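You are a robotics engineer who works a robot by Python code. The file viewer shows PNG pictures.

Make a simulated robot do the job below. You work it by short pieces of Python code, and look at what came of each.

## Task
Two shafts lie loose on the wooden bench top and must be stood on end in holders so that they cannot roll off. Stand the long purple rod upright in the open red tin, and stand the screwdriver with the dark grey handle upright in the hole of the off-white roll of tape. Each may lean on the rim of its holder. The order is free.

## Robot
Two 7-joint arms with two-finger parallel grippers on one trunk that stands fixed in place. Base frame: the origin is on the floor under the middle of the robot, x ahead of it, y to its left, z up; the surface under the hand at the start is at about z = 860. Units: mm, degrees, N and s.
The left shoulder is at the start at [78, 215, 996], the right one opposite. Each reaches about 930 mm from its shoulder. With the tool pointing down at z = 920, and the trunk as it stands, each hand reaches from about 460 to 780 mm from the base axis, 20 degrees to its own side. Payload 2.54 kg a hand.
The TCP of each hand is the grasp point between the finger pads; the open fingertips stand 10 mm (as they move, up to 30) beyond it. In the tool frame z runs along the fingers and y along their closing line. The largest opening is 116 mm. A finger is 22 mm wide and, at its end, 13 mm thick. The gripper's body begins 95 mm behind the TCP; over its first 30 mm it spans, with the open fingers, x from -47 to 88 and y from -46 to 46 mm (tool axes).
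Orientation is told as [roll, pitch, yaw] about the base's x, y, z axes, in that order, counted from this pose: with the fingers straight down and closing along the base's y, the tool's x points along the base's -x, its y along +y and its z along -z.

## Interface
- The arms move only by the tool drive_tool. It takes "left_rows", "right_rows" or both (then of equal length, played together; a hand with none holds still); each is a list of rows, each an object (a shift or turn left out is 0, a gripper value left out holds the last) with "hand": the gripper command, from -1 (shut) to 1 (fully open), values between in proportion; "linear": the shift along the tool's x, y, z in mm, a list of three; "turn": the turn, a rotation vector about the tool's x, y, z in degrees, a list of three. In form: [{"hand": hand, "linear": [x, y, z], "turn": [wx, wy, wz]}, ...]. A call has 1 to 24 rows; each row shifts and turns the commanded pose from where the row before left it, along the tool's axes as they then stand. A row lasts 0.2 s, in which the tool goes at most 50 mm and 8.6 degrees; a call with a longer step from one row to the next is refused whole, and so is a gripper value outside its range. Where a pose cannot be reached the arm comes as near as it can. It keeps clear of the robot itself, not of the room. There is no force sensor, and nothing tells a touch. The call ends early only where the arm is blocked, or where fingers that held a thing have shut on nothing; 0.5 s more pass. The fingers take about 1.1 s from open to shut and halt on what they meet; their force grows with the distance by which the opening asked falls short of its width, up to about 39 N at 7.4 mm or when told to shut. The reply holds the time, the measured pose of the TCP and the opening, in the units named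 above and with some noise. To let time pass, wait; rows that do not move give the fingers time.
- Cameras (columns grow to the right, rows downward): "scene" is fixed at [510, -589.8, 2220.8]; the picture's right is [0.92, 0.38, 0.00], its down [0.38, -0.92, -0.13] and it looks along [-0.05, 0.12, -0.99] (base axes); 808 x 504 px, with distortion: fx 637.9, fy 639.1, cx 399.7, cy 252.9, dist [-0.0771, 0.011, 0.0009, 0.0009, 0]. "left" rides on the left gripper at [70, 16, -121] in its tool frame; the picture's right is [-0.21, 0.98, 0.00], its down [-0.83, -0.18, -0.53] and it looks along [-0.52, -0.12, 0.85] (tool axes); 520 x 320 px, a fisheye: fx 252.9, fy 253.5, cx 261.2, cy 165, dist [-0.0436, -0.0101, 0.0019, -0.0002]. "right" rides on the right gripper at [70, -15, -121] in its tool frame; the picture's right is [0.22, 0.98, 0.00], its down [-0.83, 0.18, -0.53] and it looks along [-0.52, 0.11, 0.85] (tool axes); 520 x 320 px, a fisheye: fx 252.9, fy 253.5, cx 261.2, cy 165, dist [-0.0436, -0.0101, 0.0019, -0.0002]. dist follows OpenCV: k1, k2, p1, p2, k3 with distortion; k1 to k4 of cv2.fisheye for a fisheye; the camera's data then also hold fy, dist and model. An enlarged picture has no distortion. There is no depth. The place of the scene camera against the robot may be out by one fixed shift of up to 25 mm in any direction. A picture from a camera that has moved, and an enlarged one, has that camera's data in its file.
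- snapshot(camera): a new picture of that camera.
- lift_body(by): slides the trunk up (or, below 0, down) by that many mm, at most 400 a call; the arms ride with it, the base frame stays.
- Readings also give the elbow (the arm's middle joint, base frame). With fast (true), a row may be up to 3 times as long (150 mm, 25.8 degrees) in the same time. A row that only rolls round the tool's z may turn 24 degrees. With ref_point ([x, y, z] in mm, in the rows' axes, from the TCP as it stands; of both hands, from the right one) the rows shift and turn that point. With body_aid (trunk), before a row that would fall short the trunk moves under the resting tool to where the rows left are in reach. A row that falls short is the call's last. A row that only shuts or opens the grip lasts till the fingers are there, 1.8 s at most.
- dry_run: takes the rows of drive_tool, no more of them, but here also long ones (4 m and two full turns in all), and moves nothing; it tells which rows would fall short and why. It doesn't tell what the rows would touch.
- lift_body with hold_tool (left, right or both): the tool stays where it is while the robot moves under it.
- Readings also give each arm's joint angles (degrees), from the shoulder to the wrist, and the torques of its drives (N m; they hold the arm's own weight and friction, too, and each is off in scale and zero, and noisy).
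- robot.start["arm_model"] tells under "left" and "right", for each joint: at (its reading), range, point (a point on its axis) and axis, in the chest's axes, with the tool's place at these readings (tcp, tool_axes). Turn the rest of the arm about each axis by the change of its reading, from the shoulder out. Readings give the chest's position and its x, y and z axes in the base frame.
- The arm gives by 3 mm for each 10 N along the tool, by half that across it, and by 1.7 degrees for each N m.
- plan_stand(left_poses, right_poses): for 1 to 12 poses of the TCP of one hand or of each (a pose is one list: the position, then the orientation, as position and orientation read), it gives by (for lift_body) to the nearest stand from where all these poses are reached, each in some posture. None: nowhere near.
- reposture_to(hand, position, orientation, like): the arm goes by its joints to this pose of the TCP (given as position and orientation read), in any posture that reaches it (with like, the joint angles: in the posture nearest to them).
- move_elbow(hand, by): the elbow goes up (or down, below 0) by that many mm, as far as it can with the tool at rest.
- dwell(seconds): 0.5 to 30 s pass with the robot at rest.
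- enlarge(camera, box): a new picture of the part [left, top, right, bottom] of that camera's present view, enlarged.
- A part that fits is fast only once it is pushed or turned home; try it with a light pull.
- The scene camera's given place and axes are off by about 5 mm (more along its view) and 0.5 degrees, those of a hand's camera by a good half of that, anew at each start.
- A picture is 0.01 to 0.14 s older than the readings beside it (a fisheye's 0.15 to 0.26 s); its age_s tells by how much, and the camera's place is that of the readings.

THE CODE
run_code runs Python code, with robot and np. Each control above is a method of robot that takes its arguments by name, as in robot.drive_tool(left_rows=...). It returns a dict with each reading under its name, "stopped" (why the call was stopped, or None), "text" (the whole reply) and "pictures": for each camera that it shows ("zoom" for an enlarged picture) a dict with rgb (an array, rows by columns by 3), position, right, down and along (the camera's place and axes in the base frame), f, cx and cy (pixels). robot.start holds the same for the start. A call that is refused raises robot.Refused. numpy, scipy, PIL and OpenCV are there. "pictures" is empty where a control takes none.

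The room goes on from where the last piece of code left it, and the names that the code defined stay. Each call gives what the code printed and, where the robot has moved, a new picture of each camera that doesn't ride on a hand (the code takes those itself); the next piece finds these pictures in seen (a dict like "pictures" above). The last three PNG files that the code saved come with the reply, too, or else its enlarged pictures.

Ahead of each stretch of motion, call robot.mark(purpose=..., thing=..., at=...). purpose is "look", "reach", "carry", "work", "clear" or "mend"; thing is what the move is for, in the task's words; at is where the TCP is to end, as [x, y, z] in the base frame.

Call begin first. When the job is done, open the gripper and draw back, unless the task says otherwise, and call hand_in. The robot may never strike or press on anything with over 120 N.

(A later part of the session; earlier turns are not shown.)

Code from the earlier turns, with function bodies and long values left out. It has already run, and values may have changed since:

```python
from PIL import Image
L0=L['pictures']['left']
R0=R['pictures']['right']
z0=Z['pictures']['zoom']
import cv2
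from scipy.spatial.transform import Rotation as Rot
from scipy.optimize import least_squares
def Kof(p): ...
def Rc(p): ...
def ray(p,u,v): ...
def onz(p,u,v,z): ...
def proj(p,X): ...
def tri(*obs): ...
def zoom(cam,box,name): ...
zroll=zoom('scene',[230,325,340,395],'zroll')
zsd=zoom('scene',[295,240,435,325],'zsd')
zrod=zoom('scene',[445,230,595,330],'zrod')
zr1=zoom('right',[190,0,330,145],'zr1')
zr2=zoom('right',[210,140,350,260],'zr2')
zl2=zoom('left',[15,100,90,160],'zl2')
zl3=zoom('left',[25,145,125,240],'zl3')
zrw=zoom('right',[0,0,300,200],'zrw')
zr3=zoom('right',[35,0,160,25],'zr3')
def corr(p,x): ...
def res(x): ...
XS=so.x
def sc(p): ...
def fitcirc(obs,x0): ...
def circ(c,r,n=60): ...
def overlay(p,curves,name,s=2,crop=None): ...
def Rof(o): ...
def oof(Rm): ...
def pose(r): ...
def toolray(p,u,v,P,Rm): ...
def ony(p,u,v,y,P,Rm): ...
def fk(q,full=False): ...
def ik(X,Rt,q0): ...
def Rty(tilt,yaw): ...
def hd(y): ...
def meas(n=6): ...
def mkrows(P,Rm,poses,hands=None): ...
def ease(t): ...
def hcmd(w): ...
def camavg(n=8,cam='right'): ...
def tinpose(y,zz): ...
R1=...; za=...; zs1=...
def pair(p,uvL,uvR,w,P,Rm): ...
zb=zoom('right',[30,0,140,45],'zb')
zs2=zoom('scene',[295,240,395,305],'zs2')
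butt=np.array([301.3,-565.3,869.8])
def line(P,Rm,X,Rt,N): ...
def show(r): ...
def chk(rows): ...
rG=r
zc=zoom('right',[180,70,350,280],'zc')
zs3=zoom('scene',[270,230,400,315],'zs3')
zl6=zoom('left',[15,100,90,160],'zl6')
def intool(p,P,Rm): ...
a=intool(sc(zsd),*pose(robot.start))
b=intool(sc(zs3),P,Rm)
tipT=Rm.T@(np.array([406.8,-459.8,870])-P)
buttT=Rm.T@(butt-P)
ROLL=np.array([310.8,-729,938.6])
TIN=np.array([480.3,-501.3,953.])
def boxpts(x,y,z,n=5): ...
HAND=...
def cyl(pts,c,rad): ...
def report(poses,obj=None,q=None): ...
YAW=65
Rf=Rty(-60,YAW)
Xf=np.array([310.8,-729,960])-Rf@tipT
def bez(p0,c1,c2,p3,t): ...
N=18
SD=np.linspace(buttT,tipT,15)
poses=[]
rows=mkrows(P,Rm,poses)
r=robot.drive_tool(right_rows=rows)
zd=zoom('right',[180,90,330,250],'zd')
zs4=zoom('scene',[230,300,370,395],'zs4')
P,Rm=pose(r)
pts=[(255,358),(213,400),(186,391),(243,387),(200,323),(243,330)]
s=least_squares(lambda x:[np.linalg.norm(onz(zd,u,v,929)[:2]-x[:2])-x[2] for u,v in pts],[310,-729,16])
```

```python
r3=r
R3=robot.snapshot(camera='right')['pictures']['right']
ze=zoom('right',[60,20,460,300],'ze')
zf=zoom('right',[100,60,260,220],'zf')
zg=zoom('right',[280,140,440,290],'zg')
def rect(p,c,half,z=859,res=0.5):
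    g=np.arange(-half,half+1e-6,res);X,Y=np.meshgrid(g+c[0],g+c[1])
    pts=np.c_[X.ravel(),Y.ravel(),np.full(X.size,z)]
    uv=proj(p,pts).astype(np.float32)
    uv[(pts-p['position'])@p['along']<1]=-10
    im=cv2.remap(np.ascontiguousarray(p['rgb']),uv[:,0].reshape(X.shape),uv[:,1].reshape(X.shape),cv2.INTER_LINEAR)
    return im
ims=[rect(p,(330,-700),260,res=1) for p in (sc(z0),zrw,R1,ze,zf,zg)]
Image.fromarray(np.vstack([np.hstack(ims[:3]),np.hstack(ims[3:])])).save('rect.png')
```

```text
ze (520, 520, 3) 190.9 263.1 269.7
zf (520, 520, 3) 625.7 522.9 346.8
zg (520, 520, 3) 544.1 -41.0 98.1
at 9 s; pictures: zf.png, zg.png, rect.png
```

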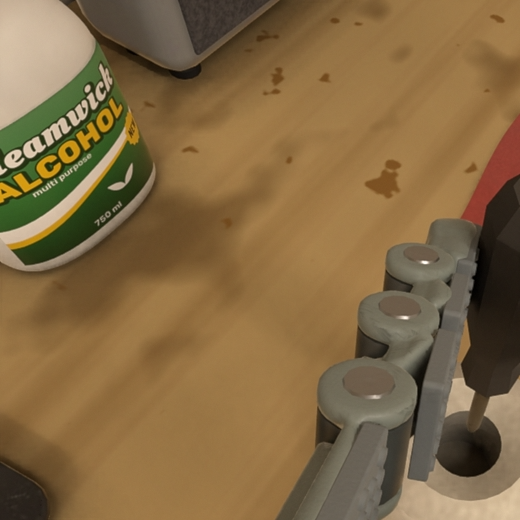

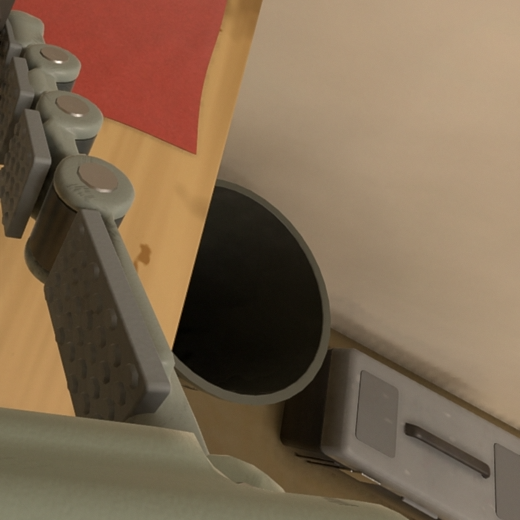

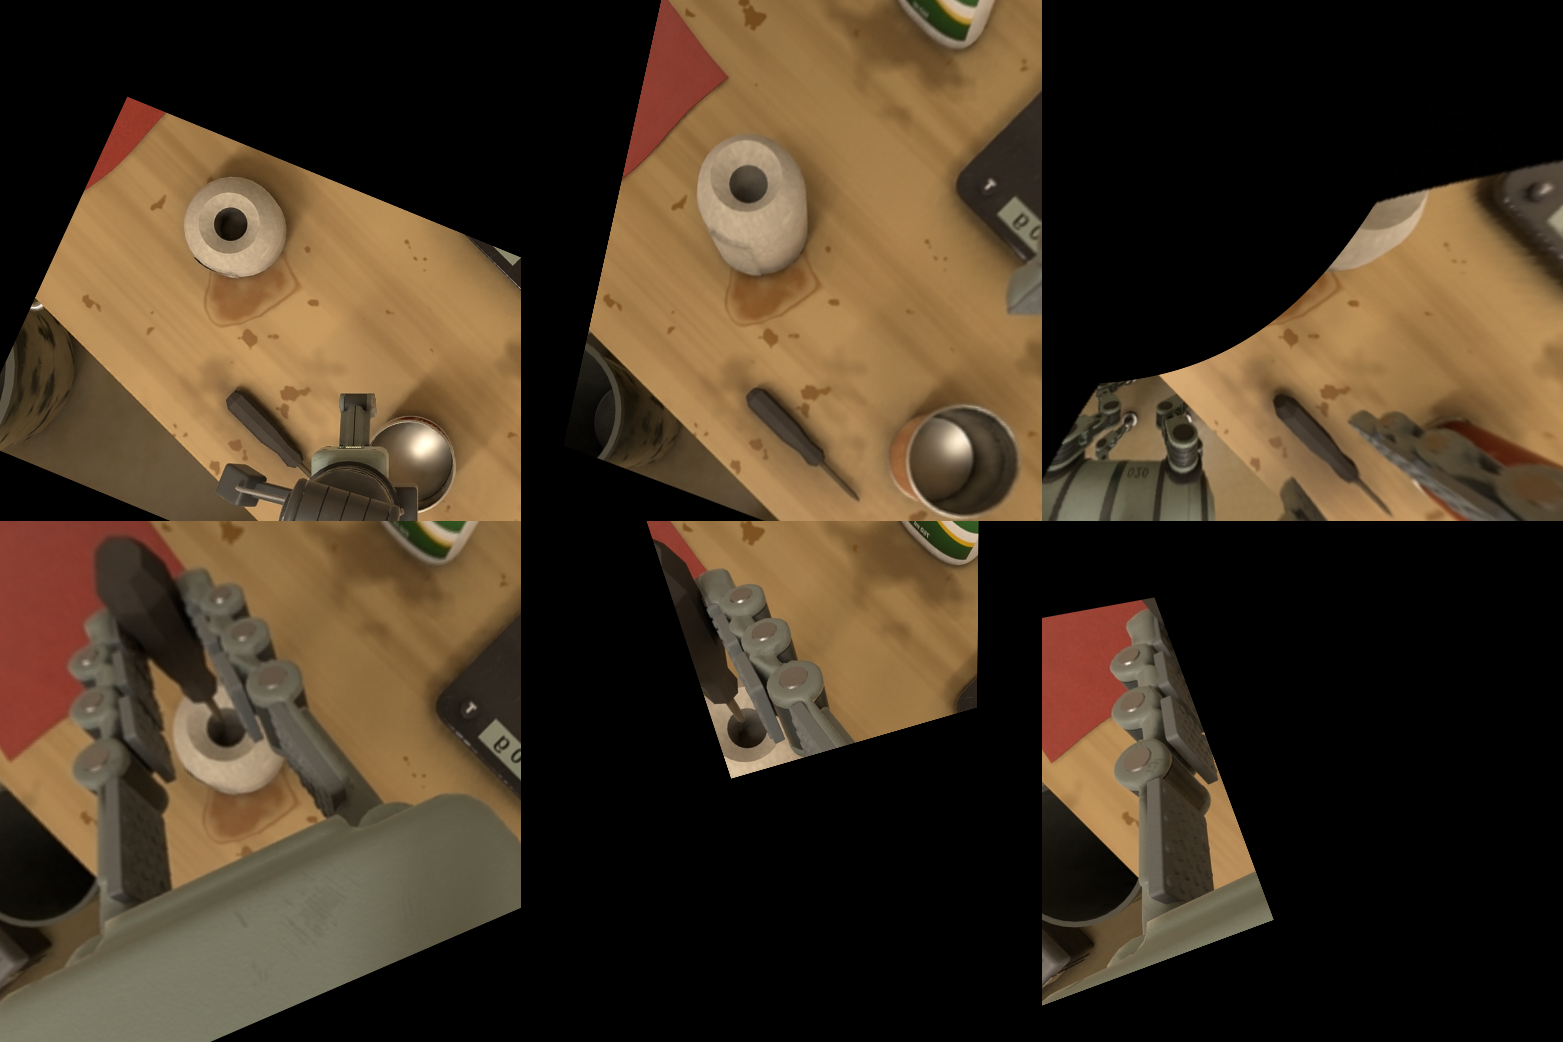

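```python
seeds=[(301,-945),(238,-948),(161,-659),(383,-658),(321,-622),(340,-623),(358,-568),(377,-711),(482,-708),(285,-642),(365,-675),(227,-757),(285,-494),(465,-443),(520,-427),(400,-418),(842,-259),(756,-344),(641,-379),(572,-416),(832,-443),(309,-518),(573,-895),(220,-630),(610,-360),(563,-550)]
zh=zoom('right',[130,190,330,300],'zh')
zsA=zoom('scene',[330,180,620,380],'zsA'); zsB=zoom('scene',[130,290,400,480],'zsB')
views={'v0':dict(pose=pose(robot.start),pics=[zr1,zr2,zr3,zrw,R0]),
       'v1':dict(pose=(np.array([295.4,-572.1,950.4]),Rof([-0.4,-30.1,45.2])),pics=[za,R1]),
       'v2':dict(pose=pose(rG),pics=[zc]),
       'v3':dict(pose=pose(r3),pics=[zd,zf,zg,zh,ze]),
       'S':dict(pics=[zroll,zs2,zrod,z0,zs1,zsA,zsB]),
       'L':dict(pics=[zl2,zl3,L0])}
def gray(im):
    g=im[...,1].astype(np.float32);return cv2.GaussianBlur(g,(0,0),1.5)
def matchall():
    obs=[]
    for si,c in enumerate(seeds):
        ref=None
        for p in views['S']['pics']:
            im=rect(sc(p),c,14)
            if im.max(2).min()>70 and gray(im).std()>2.5: ref=gray(im);break
        if ref is None: continue
        o=[]
        for vn,v in views.items():
            for p in v['pics']:
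                pp=sc(p) if vn=='S' else p
                im=rect(pp,c,30)
                m=cv2.matchTemplate(gray(im),ref,cv2.TM_CCOEFF_NORMED);_,mx,_,loc=cv2.minMaxLoc(m)
                if mx>0.85 and 0<loc[0]<m.shape[1]-1 and 0<loc[1]<m.shape[0]-1:
                    X=np.array([c[0]+loc[0]*.5-16,c[1]+loc[1]*.5-16,859]);o.append((si,vn,p,proj(pp,X)[0]));break
        if len(o)>1: obs+=o
    return obs
def bundle(obs):
    vs=[k for k in views if k[0]=='v'];ids=sorted({o[0] for o in obs})
    n0=19+6*len(vs)
    def cam(x,vn,p):
        if vn=='S': return corr(p,x[7:13])
        if vn=='L': return corr(p,x[13:19])
        Pv,Rv=views[vn]['pose'];e=x[19+6*vs.index(vn):][:6]
        return corr(p,np.r_[Rv@x[:3]+e[:3],Rv@x[3:6]+e[3:]])
    def rs(x):
        o=[]
        for si,vn,p,uv in obs:
            X=np.r_[x[n0+2*ids.index(si):][:2],x[6]];c=cam(x,vn,p)
            oo,d=ray(c,*uv);o+=list(np.cross(X-oo,d)/0.5)
        return np.r_[o,x[:3]/3,x[3:6]/.3,x[7:10]/15,x[10:13]/.5,x[13:16]/3,x[16:19]/.35,(x[19:n0].reshape(-1,6)/[.4,.4,.4,.12,.12,.12]).ravel()]
    x0=np.r_[np.zeros(6),859,np.zeros(n0-7),np.array([seeds[i] for i in ids]).ravel()]
    s=least_squares(rs,x0,loss='soft_l1');x=s.x
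    sd=np.sqrt(np.diag(np.linalg.inv(s.jac.T@s.jac)))
    print('mount',x[:6].round(2).tolist(),sd[:7].round(2).tolist(),'table',round(x[6],1),'S',x[7:13].round(2).tolist(),'L',x[13:19].round(2).tolist())
    print(x[19:n0].reshape(-1,6).round(2).tolist());print('res mm',[(o[0],o[1],round(float(np.linalg.norm(f))*.5,1)) for o,f in zip(obs,s.fun[:3*len(obs)].reshape(-1,3))])
    return x,cam
obs=matchall();XB,camf=bundle(obs)
def hc(p,r):
    Pv,Rv=pose(r);return corr(p,np.r_[Rv@XB[:3],Rv@XB[3:6]])
C=lambda vn,p:camf(XB,vn,p)
print(fitcirc([(C('S',zroll),[(293,262),(409,262),(351,204),(351,322)]),(C('v3',zd),pts),(C('v1',zb),[(0,156),(100,242),(200,294),(230,268),(190,175),(53,0)]),(C('v0',zr3),[(368,275),(383,257),(417,305),(402,324),(407,272),(378,308)])],[310,-729,929,16]))
tipW=tri((C('v2',zc),204,306),(C('S',zs3),650,167),(C('L',zl6),404,333));print(tipW)
Pg,Rgm=pose(rG);tipT=Rgm.T@(tipW[0]-Pg);print(tipT,'now',P+Rm@tipT)
bw=tri((C('v3',zd),308,57),(C('S',zs4),187,348));print('butt',bw,Rm.T@(bw[0]-P))
print('tip48',pair(C('v1',za),(147,149),(356,193),48,*views['v1']['pose']))
```

```text
zh (520, 520, 3) 526.3 352.8 52.5
zsA (507, 808, 3) 1601.9 212.2 184.6
zsB (507, 808, 3) 1657.9 762.9 -96.5
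mount [-10.95, -8.07, 4.86, -0.21, -0.3, 0.05] [1.97, 2.83, 1.51, 0.18, 0.18, 0.18, 1.95] table 865.9 S [-1.89, -21.98, -68.81, 0.58, -0.56, -0.56] L [19.19, -19.13, 5.15, 0.78, 0.54, -0.95]
[[-0.26, 0.14, -0.7, 0.18, 0.53, -0.2], [0.02, -5.09, 0.13, -0.0, -0.14, 0.09], [0.21, 0.34, 0.28, 0.09, -0.06, -0.0], [-0.04, 0.07, -0.04, -0.01, -0.02, 0.07]]
res mm [(0, 'v0', 0.6), (0, 'v3', 0.5), (0, 'S', 0.5), (1, 'v0', 0.5), (1, 'v3', 0.1), (1, 'S', 0.4), (2, 'v0', 10.9), (2, 'v3', 6.9), (2, 'S', 7.7), (3, 'v0', 0.3), (3, 'v1', 0.2), (3, 'S', 1.1), (3, 'L', 1.3), (4, 'v0', 6.4), (4, 'v1', 11.4), (4, 'v2', 0.6), (4, 'S', 8.0), (4, 'L', 3.0), (5, 'v0', 14.5), (5, 'v1', 15.1), (5, 'v2', 4.2), (5, 'S', 2.9), (5, 'L', 6.1), (6, 'v0', 0.3), (6, 'v1', 0.7), (6, 'S', 1.2), (7, 'v0', 0.4), (7, 'v3', 9.3), (7, 'S', 0.8), (7, 'L', 2.4), (8, 'v0', 10.1), (8, 'v1', 3.0), (8, 'v3', 3.8), (8, 'S', 1.6), (9, 'v0', 2.6), (9, 'v3', 18.9), (9, 'S', 11.4), (9, 'L', 4.0), (10, 'v0', 0.6), (10, 'v1', 0.9), (10, 'v3', 9.8), (10, 'S', 1.2), (10, 'L', 2.7), (11, 'v0', 2.5), (11, 'v3', 12.7), (11, 'S', 2.0), (11, 'L', 1.0), (12, 'v0', 16.7), (12, 'v1', 2.3), (12, 'v2', 0.3), (12, 'S', 1.3), (12, 'L', 3.0), (14, 'v0', 3.0), (14, 'S', 0.2), (14, 'L', 2.4), (15, 'v0', 0.5), (15, 'v1', 2.0), (15, 'S', 0.5), (15, 'L', 1.2), (16, 'v0', 3.3), (16, 'v1', 3.4), (16, 'S', 11.6), (16, 'L', 0.4), (18, 'v0', 1.1), (18, 'S', 0.4), (18, 'L', 12.4), (19, 'v0', 0.3), (19, 'S', 0.9), (19, 'L', 2.6), (20, 'v0', 0.2), (20, 'S', 1.2), (20, 'L', 2.2), (23, 'v0', 1.7), (23, 'v1', 8.2), (23, 'v3', 10.8), (23, 'S', 0.7), (23, 'L', 8.3), (24, 'v0', 0.5), (24, 'S', 0.5), (25, 'v0', 5.1), (25, 'v1', 1.0), (25, 'v3', 1.7), (25, 'S', 5.9), (25, 'L', 1.2)]
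(array([ 321.3, -727.5,  934.4,   15.2]), array([-1. ,  1.1,  0.9, -0.7,  0.1, -1.6, -1.1, -1.4,  0.3,  1.5, -0. ,
        0.3,  0.4,  0.4,  0.1,  0.3, -0.8, -0.4,  0.1,  0.3,  0.9,  0.4]))
(array([ 415.6, -466.1,  877.5]), [2.8, 2.0, 1.3])
[-105.2  -10.2   78.1] now [ 322.8 -727.1  957.2]
butt (array([ 322.4, -728.2, 1100.1]), [0.4, 0.4]) [ 19.1 -10.2   7.4]
tip48 (array([  3.9, -12.1,  28.7]), array([-0.1,  0.4,  0.1, -0.5]))
at 9 s; pictures: zh.png, zsA.png, zsB.png
```

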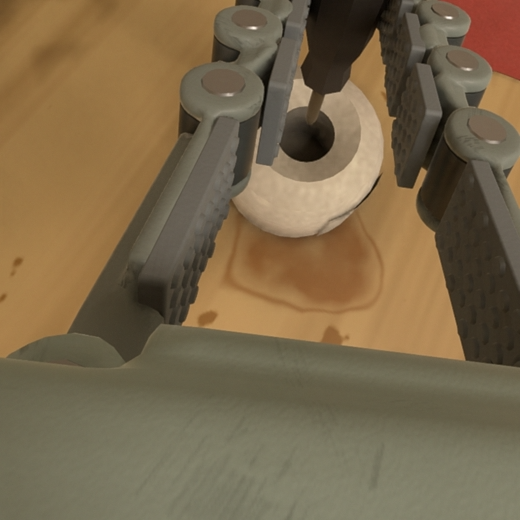

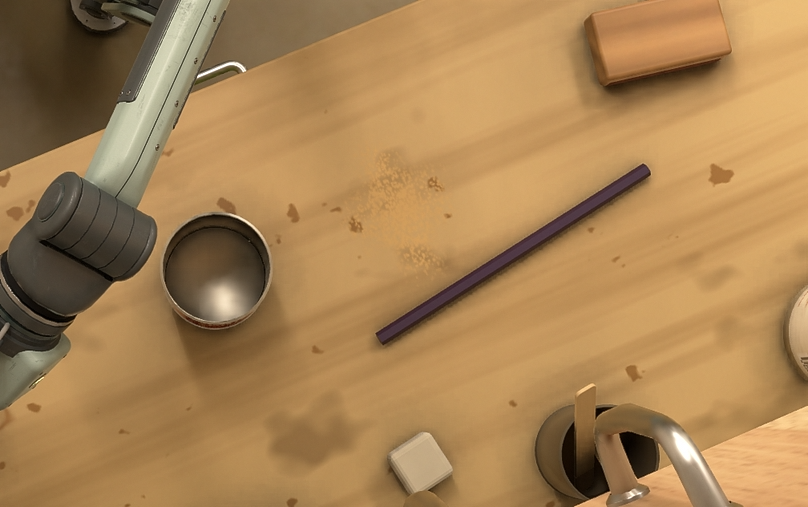

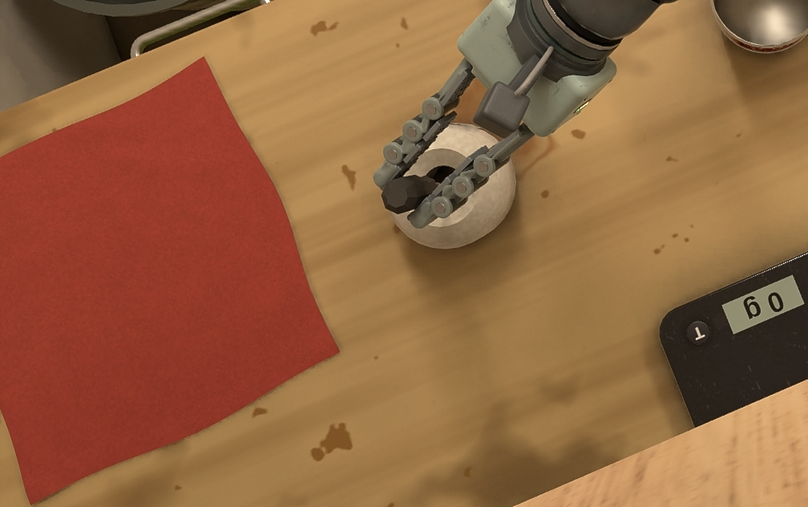

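```python
def tablecol(im):
    f=im.astype(float);R_,G_,B_=f[...,0],f[...,1],f[...,2]
    return ((R_>80)&(B_/np.maximum(R_,1)<0.58)&(G_/np.maximum(R_,1)>0.52)&(G_/np.maximum(R_,1)<0.84)).mean()>0.995
def matchall():
    obs=[]
    for si,c in enumerate(seeds):
        ref=None
        for p in views['S']['pics']:
            im=rect(sc(p),c,14)
            if tablecol(im) and gray(im).std()>2.5: ref=gray(im);break
        if ref is None: continue
        o=[]
        for vn,v in views.items():
            for p in v['pics']:
                pp=sc(p) if vn=='S' else p
                im=rect(pp,c,26)
                m=cv2.matchTemplate(gray(im),ref,cv2.TM_CCOEFF_NORMED);_,mx,_,loc=cv2.minMaxLoc(m)
                if mx>0.85 and 0<loc[0]<m.shape[1]-1 and 0<loc[1]<m.shape[0]-1 and tablecol(im[loc[1]:loc[1]+57,loc[0]:loc[0]+57]):
                    X=np.array([c[0]+loc[0]*.5-12,c[1]+loc[1]*.5-12,859]);o.append((si,vn,p,proj(pp,X)[0]));break
        if len(o)>1: obs+=o
    return obs
def bundle(obs):
    vs=[k for k in views if k[0]=='v'];ids=sorted({o[0] for o in obs})
    n0=19+6*len(vs)
    def cam(x,vn,p):
        if vn=='S': return corr(p,x[7:13])
        if vn=='L': return corr(p,x[13:19])
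        Pv,Rv=views[vn]['pose'];e=x[19+6*vs.index(vn):][:6]
        return corr(p,np.r_[Rv@x[:3]+e[:3],Rv@x[3:6]+e[3:]])
    def rs(x):
        o=[]
        for si,vn,p,uv in obs:
            X=np.r_[x[n0+2*ids.index(si):][:2],x[6]];c=cam(x,vn,p)
            oo,d=ray(c,*uv);e=np.cross(X-oo,d)/0.5;n2=e@e+1e-12;o+=list(e*np.sqrt(4*np.log1p(n2/4)/n2))
        return np.r_[o,x[:3]/3,x[3:6]/.3,x[7:10]/15,x[10:13]/.5,x[13:16]/3,x[16:19]/.35,(x[19:n0].reshape(-1,6)/[.4,.4,.4,.12,.12,.12]).ravel()]
    x0=np.r_[np.zeros(6),859,XS,np.zeros(n0-13),np.array([seeds[i] for i in ids]).ravel()]
    s=least_squares(rs,x0,max_nfev=40);x=s.x
    sd=np.sqrt(np.diag(np.linalg.inv(s.jac.T@s.jac)))
    print('mount',x[:6].round(2).tolist(),sd[:7].round(2).tolist(),'table',round(x[6],1),'S',x[7:13].round(2).tolist(),'L',x[13:19].round(2).tolist())
    print(x[19:n0].reshape(-1,6).round(2).tolist());print('res mm',[(o[0],o[1],round(float(np.linalg.norm(f))*.5,1)) for o,f in zip(obs,s.fun[:3*len(obs)].reshape(-1,3))])
    return x,cam
obs=matchall();XB,camf=bundle(obs)
print(fitcirc([(C('S',zroll),[(293,262),(409,262),(351,204),(351,322)]),(C('v3',zd),pts),(C('v1',zb),[(0,156),(100,242),(200,294),(230,268),(190,175),(53,0)]),(C('v0',zr3),[(368,275),(383,257),(417,305),(402,324),(407,272),(378,308)])],[310,-729,929,16]))
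tipW=tri((C('v2',zc),204,306),(C('S',zs3),650,167),(C('L',zl6),404,333));print(tipW)
Pg,Rgm=pose(rG);tipT=Rgm.T@(tipW[0]-Pg);print(tipT,'now',P+Rm@tipT)
bw=tri((C('v3',zd),308,57),(C('S',zs4),187,348));print('butt',bw,Rm.T@(bw[0]-P))
print('tip48',pair(C('v1',za),(147,149),(356,193),48,*views['v1']['pose']))
```

```text
mount [-0.02, 2.87, -4.07, 0.28, 0.09, 0.1] [1.01, 1.17, 0.93, 0.11, 0.12, 0.13, 1.02] table 859.3 S [2.1, -9.15, -14.92, 0.15, -0.2, -0.1] L [-2.41, 0.3, 1.51, 0.21, -0.05, -0.08]
[[0.04, 0.2, -0.15, 0.06, 0.09, 0.14], [-0.1, -0.18, 0.17, 0.04, -0.05, -0.17], [0.08, -0.04, -0.02, -0.01, -0.01, -0.02], [0.02, 0.01, -0.02, 0.01, -0.0, -0.01]]
res mm [(0, 'v0', 0.4), (0, 'v3', 0.2), (0, 'S', 0.2), (2, 'v0', 0.1), (2, 'S', 0.1), (3, 'v0', 0.2), (3, 'v1', 0.1), (3, 'S', 0.0), (3, 'L', 0.2), (4, 'v0', 0.3), (4, 'v1', 0.4), (4, 'S', 0.1), (4, 'L', 0.2), (5, 'v0', 0.1), (5, 'v1', 0.2), (5, 'S', 0.2), (5, 'L', 0.2), (6, 'v0', 0.1), (6, 'v1', 0.3), (6, 'S', 0.2), (7, 'v0', 0.3), (7, 'S', 0.1), (7, 'L', 0.2), (8, 'v0', 0.3), (8, 'v1', 0.5), (8, 'v3', 0.3), (8, 'S', 0.1), (9, 'v0', 0.2), (9, 'v3', 0.2), (9, 'S', 0.3), (9, 'L', 0.5), (10, 'v0', 0.5), (10, 'v1', 0.9), (10, 'v3', 0.8), (10, 'S', 0.2), (10, 'L', 0.4), (11, 'v0', 0.1), (11, 'S', 0.1), (12, 'v0', 0.3), (12, 'v1', 0.4), (12, 'v2', 0.1), (12, 'S', 0.2), (12, 'L', 0.6), (14, 'v0', 0.2), (14, 'S', 0.2), (14, 'L', 0.1), (15, 'v0', 0.3), (15, 'v1', 0.2), (15, 'S', 0.2), (15, 'L', 0.2), (16, 'v0', 0.2), (16, 'S', 0.1), (16, 'L', 0.2), (18, 'v0', 0.1), (18, 'S', 0.1), (19, 'v0', 0.3), (19, 'S', 0.0), (19, 'L', 0.3), (20, 'v0', 0.2), (20, 'S', 0.3), (20, 'L', 0.4), (23, 'v0', 0.2), (23, 'S', 0.1), (24, 'v0', 0.1), (24, 'S', 0.1), (25, 'v0', 1.9), (25, 'v1', 0.4), (25, 'S', 1.7), (25, 'L', 0.3)]
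(array([ 309.4, -729.9,  930.8,   16.2]), array([-0.4,  0. , -0.6,  0.4,  0.1,  0. ,  0.2, -0.3, -1. ,  0.5,  0.3,
        0.3,  0. ,  0.1,  0.1,  0.5, -0.3, -0.2, -0.6, -0.3,  0.7,  0.4]))
(array([ 406.4, -458.5,  871.7]), [0.7, 0.8, 0.4])
[-101.3    1.6   82.5] now [ 309.7 -727.4  958.2]
butt (array([ 310.3, -730.5, 1104.9]), [0.7, 0.7]) [26.8 -0.2 11.1]
tip48 (array([12.8,  0.6, 22.1]), array([-0.1,  0.6,  0.1, -0.6]))
at 9 s; pictures: none, as the robot has not moved
```

```python
def bright(p,g=3.5):
    q=dict(p);q['rgb']=np.clip(cv2.GaussianBlur(p['rgb'],(0,0),0.8).astype(float)*g,0,255).astype(np.uint8);return q
H=np.array([309.4,-729.9])
cs=[circ([*H,z],16.2,40) for z in (930.8,868,)]
overlay(bright(C('S',zroll)),cs,'o1',5,(270,185,440,345))
overlay(bright(C('v3',zd)),cs,'o2',8,(165,305,270,410))
overlay(bright(C('v0',zr3),2.5),cs,'o3',8,(345,240,440,340))
```

```text
at 9 s; pictures: o1.png, o2.png, o3.png
```

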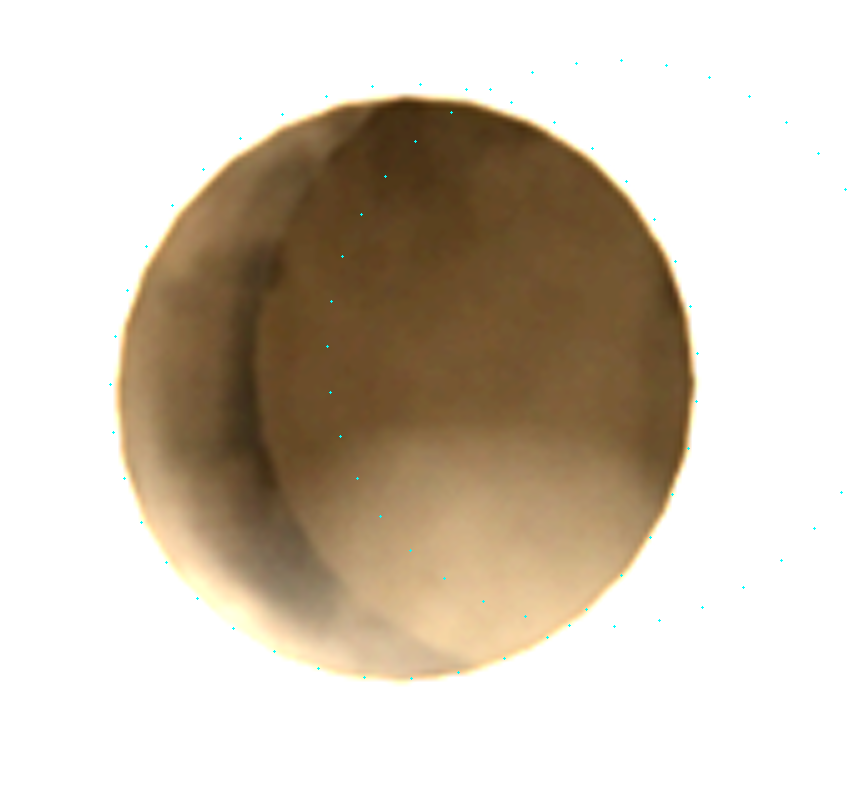

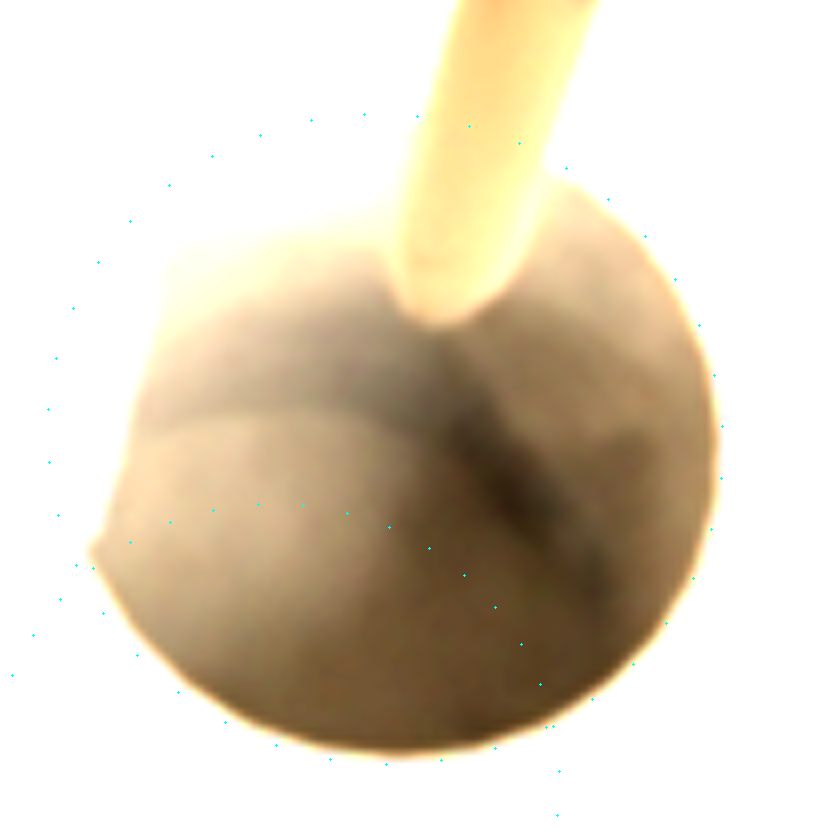

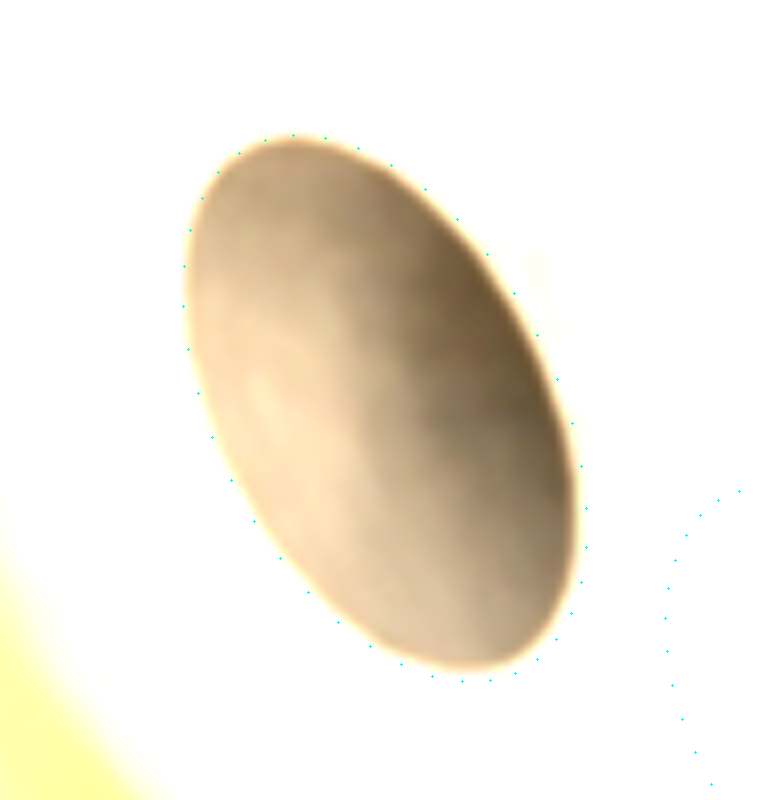

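```python
def cv(pp,s,o): return [((u+.5)/s-.5+o[0],(v+.5)/s-.5+o[1]) for u,v in pp]
topS=cv([(118,385),(695,385),(410,96),(405,681),(203,183),(610,590)],5,(270,185))
topH=cv([(718,440),(400,758),(92,550),(620,668),(570,185),(200,683)],8,(165,305))
top0=cv([(187,290),(293,135),(577,490),(470,672),(480,255),(285,555)],8,(345,240))
xt,f_=fitcirc([(C('S',zroll),topS),(C('v3',zd),topH),(C('v0',zr3),top0)],[310,-730,930,16]);print(xt,f_)
flS=cv([(256,350),(275,480),(340,585),(460,660),(300,205),(375,108)],5,(270,185))
flH=cv([(150,432),(230,412),(320,408),(400,428),(595,590)],8,(165,305))
for z in (884,887,890,893,896):
    print(z,[round(float(np.linalg.norm(onz(C('S',zroll),u,v,z)[:2]-xt[:2])),1) for u,v in flS],[round(float(np.linalg.norm(onz(C('v3',zd),u,v,z)[:2]-xt[:2])),1) for u,v in flH])
a=C('S',zs2);T_=onz(a,647,139,871.5)
print('from tip',[round(float(np.linalg.norm(onz(a,u,v,871.5)-T_)),1) for u,v in [(466,212),(442,225),(385,245),(315,277),(129,353)]],'shaft d',np.linalg.norm(onz(a,520,181,871.5)-onz(a,528,200,871.5)))
```

```text
[ 309.3 -730.1  930.7   15.8] [-0.2  0.4 -0.1  0.3 -0.1  0.5  0.2  0.3 -0.5  0.2 -0.4 -0.4 -0.   0.3
 -0.2 -0.1 -0.1 -0.2]
884 [17.1, 17.3, 17.6, 17.8, 17.0, 17.6] [17.2, 16.7, 16.5, 16.3, 17.4]
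887 [16.5, 16.7, 17.1, 17.6, 16.6, 17.3] [16.4, 15.7, 15.5, 15.3, 16.7]
890 [15.9, 16.1, 16.6, 17.3, 16.1, 17.0] [15.7, 14.9, 14.5, 14.2, 16.1]
893 [15.3, 15.5, 16.2, 17.1, 15.7, 16.8] [15.0, 14.0, 13.5, 13.2, 15.4]
896 [14.8, 15.0, 15.7, 16.8, 15.3, 16.6] [14.3, 13.1, 12.5, 12.2, 14.8]
from tip [52.7, 60.1, 76.3, 97.0, 150.9] shaft d 5.62521181108963
at 9 s; pictures: none, as the robot has not moved
```

```python
H=xt[:2].copy()
tipT=np.array([-101.3,1.3,82.5])
Rf=Rty(-49,65);tipF=np.r_[H,889.3]-3.5*hd(65);Xf=tipF-Rf@tipT
tip0=P+Rm@tipT;rv=Rot.from_matrix(Rm.T@Rf).as_rotvec();poses=[]
for t in (.1,.28,.5,.7,.85,.95,1):
    Rt=Rm@Rot.from_rotvec(rv*t).as_matrix();poses.append((tip0+(tipF-tip0)*t-Rt@tipT,Rt))
report(poses[-2:])
rows=mkrows(P,Rm,poses);chk(rows)
robot.mark(purpose='carry',thing='screwdriver with the dark grey handle, into the hole of the roll of tape',at=Xf.tolist())
r=robot.drive_tool(right_rows=rows);show(r);print(Xf,oof(Rf))
r4=r;P,Rm=pose(r);print('tip',P+Rm@tipT,tipF)
zi=zoom('right',[180,90,330,250],'zi')
overlay(hc(zi,r),[circ(xt[:3],xt[3]),circ([*H,888.5],xt[3],20),[P+Rm@tipT]],'o1')
zj=zoom('right',[220,165,280,225],'zj');overlay(bright(hc(zj,r),2.5),[[P+Rm@tipT],[[*H,888.5]]],'zj')
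zs5=zoom('scene',[230,325,340,395],'zs5')
```

```text
[ 307.9 -736.2 1023.4] hand: tab 136 tin 128 roll 57
[ 307.2 -737.6 1019.9] hand: tab 133 tin 128 roll 53
7 rows; max step 16.2 2.4
{'stopped': None, 'time_s': 11.0, 'right_position': [308.6, -737.7, 1020.1], 'right_orientation': [0.1, 49.2, 65.0], 'right_gripper_width': 23.6, 'right_joint angles': [119.4, 0.1, 89.2, 92.4, 36.5, 45.1, 32.5], 'right_joint torques': [11.95, -5.51, -9.19, -4.61, -0.51, -1.27, 0.08], 'right_elbow': [382.4, -235.8, 1167.0], "right joints allow a turn about the tool's z of": [160.0, -270.0], 'chest position': [47.7, 0.1, 995.4]}
[ 307.2 -737.6 1019.9] [ 0. 49. 65.]
tip [ 308.9 -733.7  889.5] [ 307.8 -733.3  889.3]
zi (520, 520, 3) 758.6 281.6 242.2
zj (520, 520, 3) 1939.9 349.0 22.6
zs5 (507, 808, 3) 4551.8 1228.9 -514.6
at 11 s; pictures: scene, o1.png, zj.png, zs5.png
```

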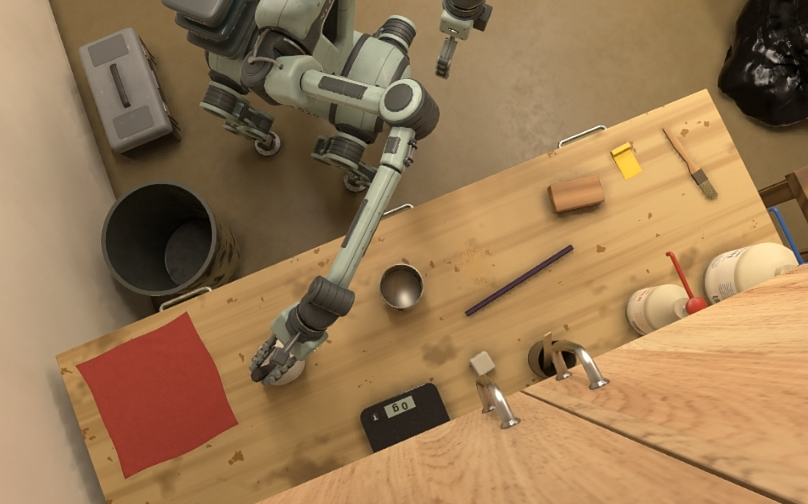

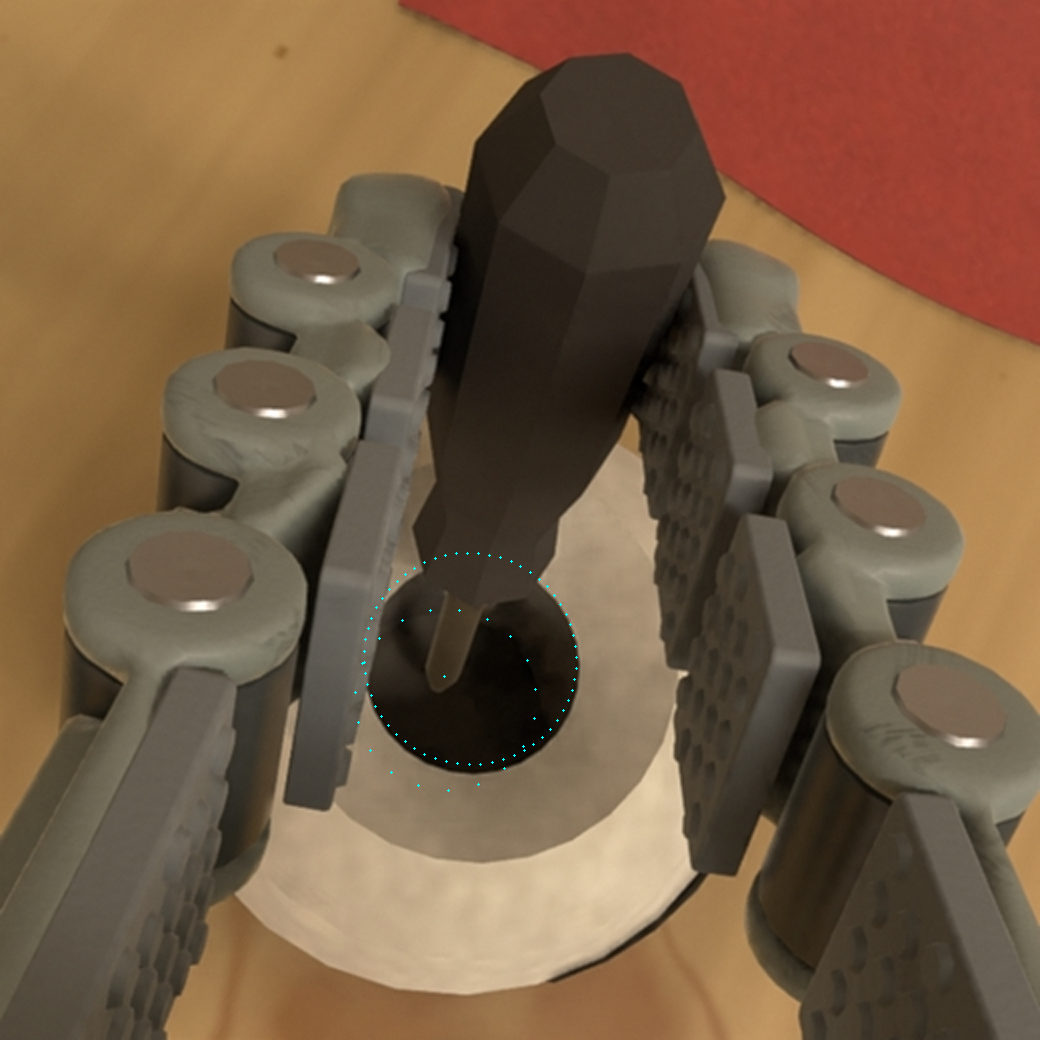

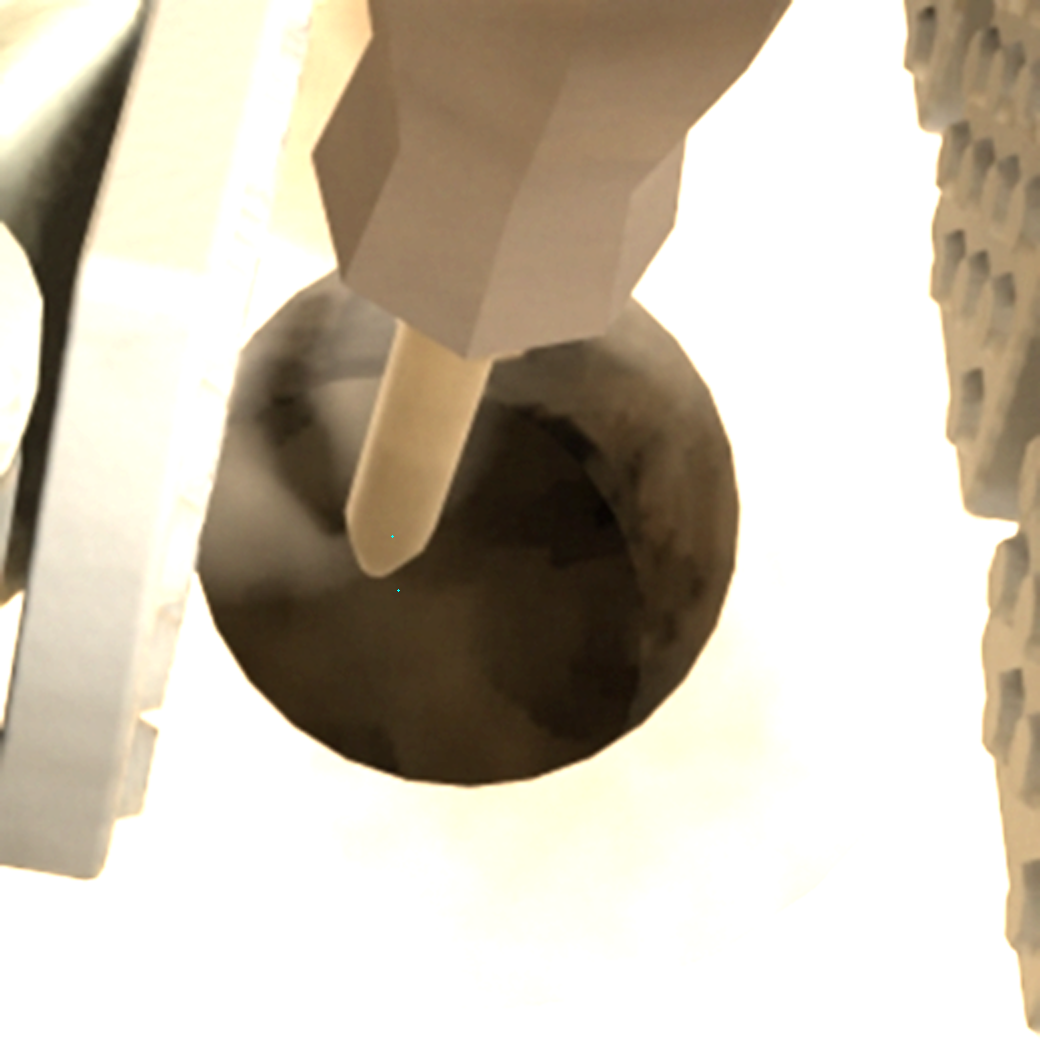

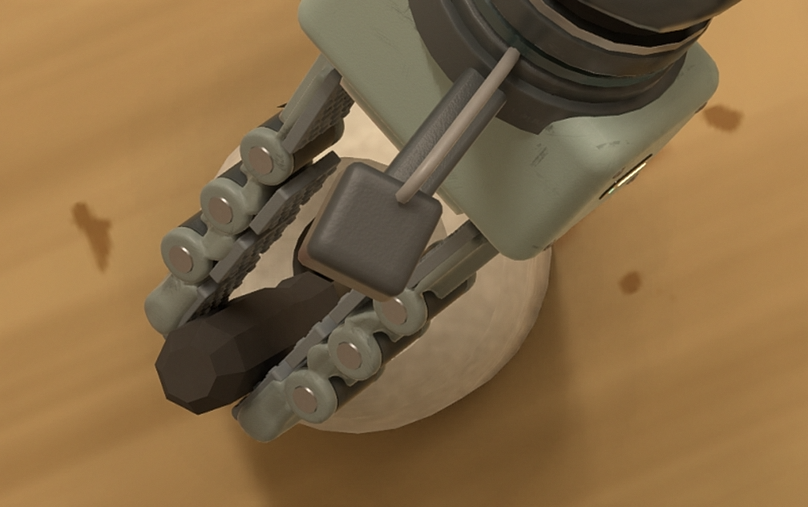

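```python
robot.mark(purpose='clear',thing='screwdriver with the dark grey handle',at=(P-70*Rm[:,2]).tolist())
r=robot.drive_tool(right_rows=[{'hand':hcmd(62)}]);show(r)
P,Rm=pose(r);r5=r
zk=zoom('right',[170,60,350,250],'zk')
zs6=zoom('scene',[220,325,330,405],'zs6')
```

```text
{'stopped': None, 'time_s': 12.0, 'right_position': [308.7, -737.7, 1020.1], 'right_orientation': [0.1, 49.2, 65.0], 'right_gripper_width': 61.5, 'right_joint angles': [119.4, 0.1, 89.2, 92.4, 36.5, 45.1, 32.6], 'right_joint torques': [12.52, -4.99, -9.11, -4.1, -0.49, -1.12, 0.13], 'right_elbow': [382.4, -235.8, 1167.0], "right joints allow a turn about the tool's z of": [160.0, -270.0], 'chest position': [47.7, 0.1, 995.4]}
zk (520, 520, 3) 618.8 263.5 290.6
zs6 (507, 808, 3) 3978.7 1188.5 -449.8
at 12 s; pictures: scene, zk.png, zs6.png
```

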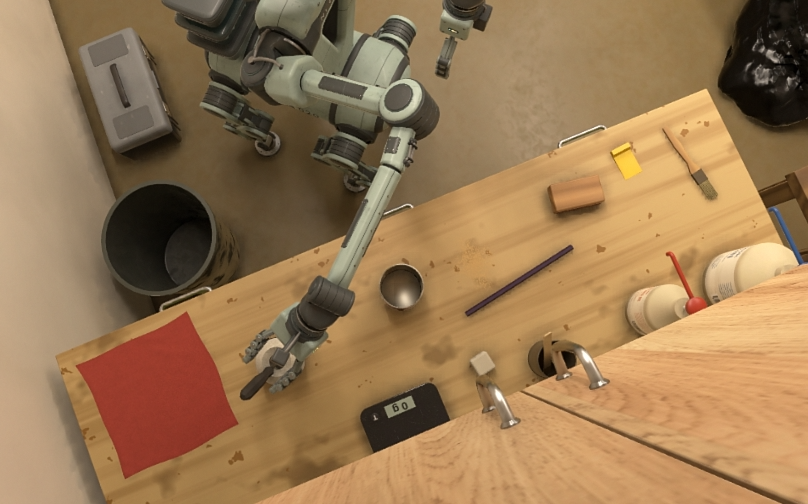

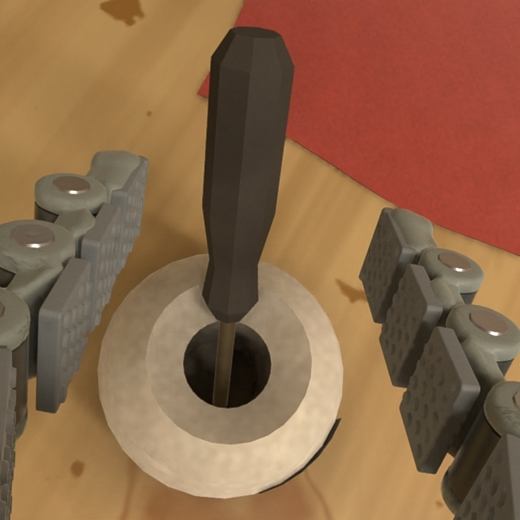

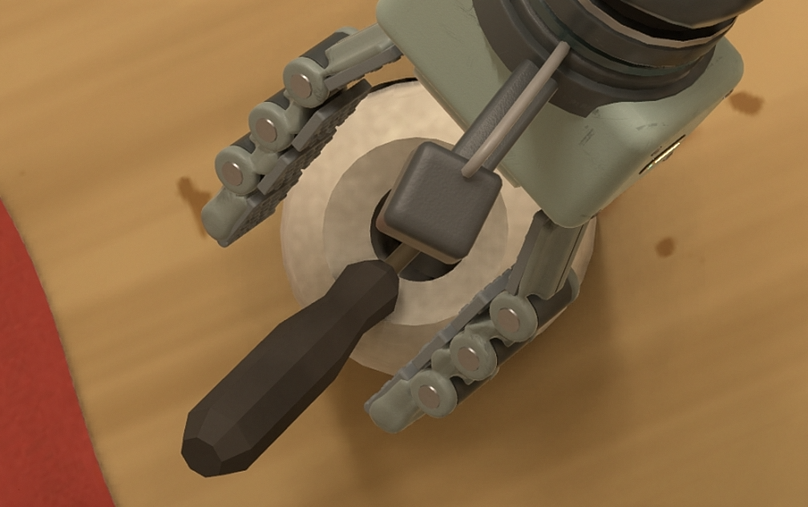

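```python
zk2=zoom('right',[170,60,350,250],'zk')
zs7=zoom('scene',[220,325,330,405],'zs6')
print(np.abs(cv2.GaussianBlur(zk2['rgb'],(0,0),2).astype(int)-cv2.GaussianBlur(zk['rgb'],(0,0),2)).max())
a=hc(zk2,r5);b=C('S',zs7)
B_=tri((a,257,37),(b,203,455));N_=tri((a,229,312),(b,384,272));print(B_,N_)
d=B_[0]-N_[0];print(np.linalg.norm(d),np.degrees(np.arccos(d[2]/np.linalg.norm(d))),'tip',B_[0]-150*d/np.linalg.norm(d))
```

```text
zk (520, 520, 3) 618.8 263.5 290.6
zs6 (507, 808, 3) 3978.7 1188.5 -449.8
23
(array([ 287.8, -806.5, 1006.6]), [1.2, 1.2]) (array([ 304.7, -746.1,  936.6]), [0.5, 0.5])
94.02744999998721 41.89047960141687 tip [ 314.8 -710.1  895. ]
at 12 s; pictures: zk.png, zs6.png
```

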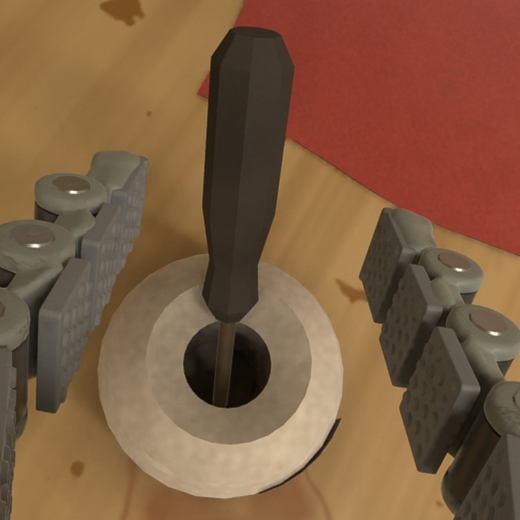

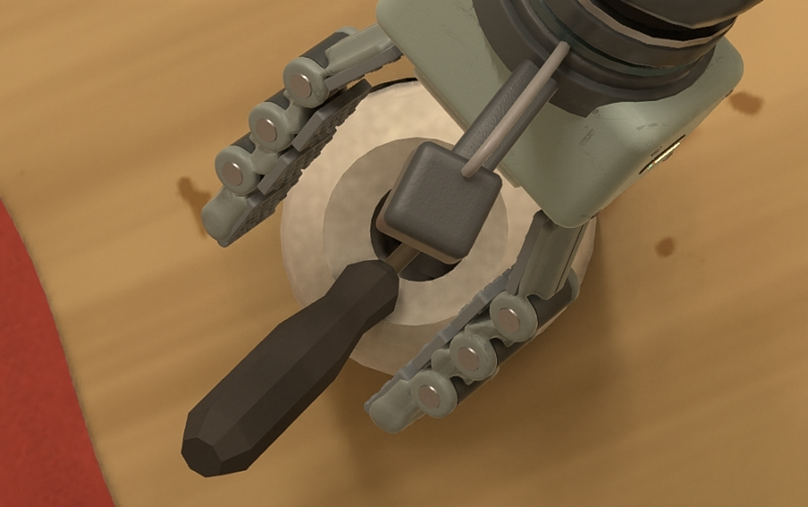

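```python
zm1=zoom('right',[222,50,292,125],'zm1')
zm2=zoom('right',[210,130,290,215],'zm2')
zl8=zoom('left',[3,125,40,170],'zl8')
Image.fromarray(np.hstack([zm1['rgb'],zm2['rgb']])).resize((2080,1040),Image.BICUBIC).save('zm.png')
zs8=zoom('scene',[232,355,302,403],'zs8')
```

```text
zm1 (520, 520, 3) 1533.1 288.0 763.9
zm2 (520, 520, 3) 1508.8 330.0 212.8
zl8 (520, 520, 3) 774.7 1523.8 363.2
zs8 (507, 808, 3) 6605.7 1789.1 -1059.2
at 12 s; pictures: zm2.png, zl8.png, zs8.png
```

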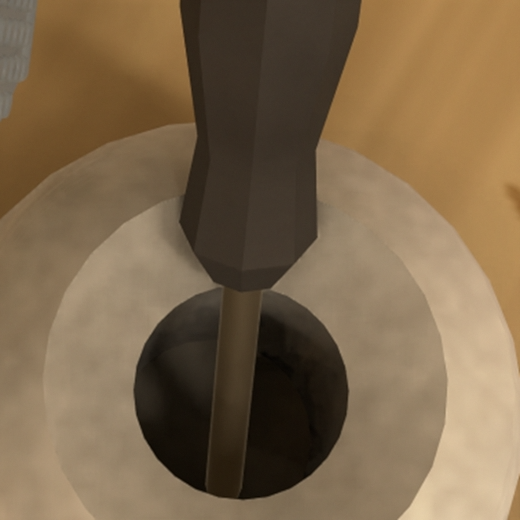

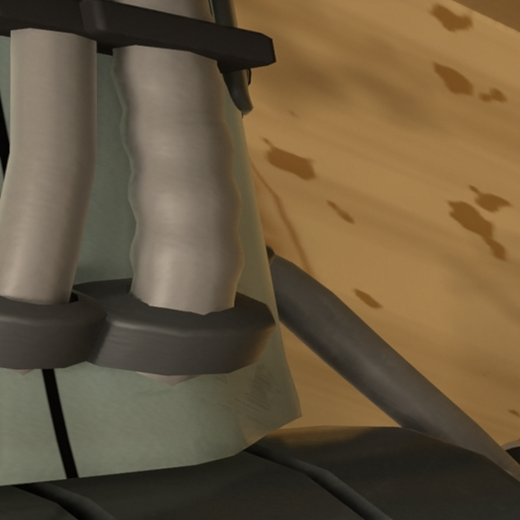

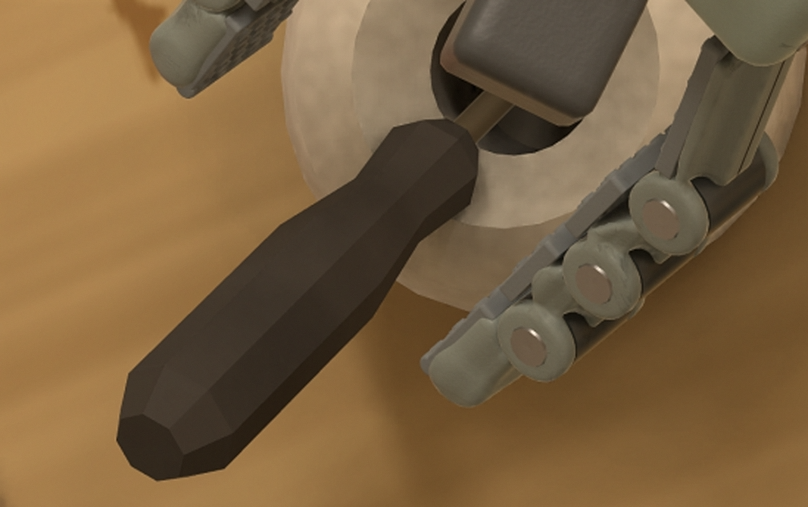

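```python
a=C('S',zs2)
rings=[((121,329),(141,377)),((143,301),(176,381)),((303,234),(335,315)),((379,217),(402,271)),((427,190),(457,258)),((456,193),(473,233)),((647,139),(647,139))]
c0=None;SS=[];WW=[]
for p1,p2 in rings:
    A_,B2=onz(a,*p1,871.5),onz(a,*p2,871.5);c=(A_+B2)/2
    if c0 is None:c0=c
    SS.append(np.linalg.norm(c-c0));WW.append(np.linalg.norm(A_-B2))
SS=np.array(SS);WW=np.array(WW);print(SS,WW)
b=C('S',zs8);h=hc(zm2,r5);h2=hc(zk2,r5)
ob=[(b,0,(150.4,447.4)),(b,1,(176.5,420)),(b,2,(324,273)),(b,3,(387.5,210.5)),(b,4,(432,165)),(h,2,(269,19)),(h,3,(256.5,143)),(h,4,(248.5,229.5)),(h2,1,(252,64))]
def dirv(t,az): return np.sin(np.radians(t))*hd(az)+np.array([0,0,-np.cos(np.radians(t))])
def rs(x):
    o=[]
    for p,i,uv in ob:
        oo,d=ray(p,*uv);o+=list(np.cross(x[:3]+SS[i]*dirv(*x[3:])-oo,d))
    oo,d=ray(h,224,480);n=np.cross(d,dirv(*x[3:]));o.append((x[:3]-oo)@n/np.linalg.norm(n))
    return o
s=least_squares(rs,[288,-806,1006,40,74]);print(s.x,np.abs(s.fun).max())
Bw=s.x[:3];dS=dirv(*s.x[3:])
for ss in (SS[2],66,SS[3],SS[4],SS[5],SS[6]):
    X=Bw+ss*dS;print(round(ss,1),X,round(np.linalg.norm(X[:2]-H),1),Rm.T@(X-P))
print('hole',fitcirc([(h,[(134,392),(349,392),(243,499),(165,316),(318,318),(165,469)]),(b,[(430,75),(452,132),(507,155),(560,138)])],[310,-730,930,16]))
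print('top',fitcirc([(h,[(44,380),(447,380),(392,243),(108,238)]),(b,[(352,80),(497,227),(362,130)]),(h2,[(230,444)])],[310,-730,930,16]))
print('tip61',pair(h2,(149,160),(385,208),61.5,P,Rm))
```

```text
[  0.    8.3  54.6  75.5  90.4  97.1 150.4] [14.1 23.5 23.7 16.  20.3 11.9  0. ]
[ 287.9 -808.  1005.2   39.9   75.3] 1.108092296092103
54.6 [ 296.8 -774.   963.3] 45.7 [-18.2  -4.7  65.9]
66 [ 298.6 -767.   954.6] 38.4 [-29.5  -3.4  66.1]
75.5 [ 300.2 -761.1  947.2] 32.3 [-39.   -2.3  66.3]
90.4 [ 302.6 -751.8  935.8] 22.7 [-53.7  -0.6  66.7]
97.1 [ 303.7 -747.6  930.7] 18.4 [-60.4   0.2  66.8]
150.4 [ 312.4 -714.6  889.9] 15.8 [-113.3    6.3   68.1]
hole (array([ 307.1, -730.8,  917.5,   17. ]), array([-0.2,  0.2, -0. , -0.1,  0.1,  0.1, -0.7,  0.4,  0.3, -0.2]))
top (array([ 308.5, -729.7,  937.4,   29.4]), array([-0.3,  0.1,  0.6, -0.4, -0.7,  0.8, -0.3,  0.1]))
tip61 (array([ 9.4,  0.4, 23.8]), array([ 0.1, -0.4, -0.1,  0.4]))
at 12 s; pictures: none, as the robot has not moved
```

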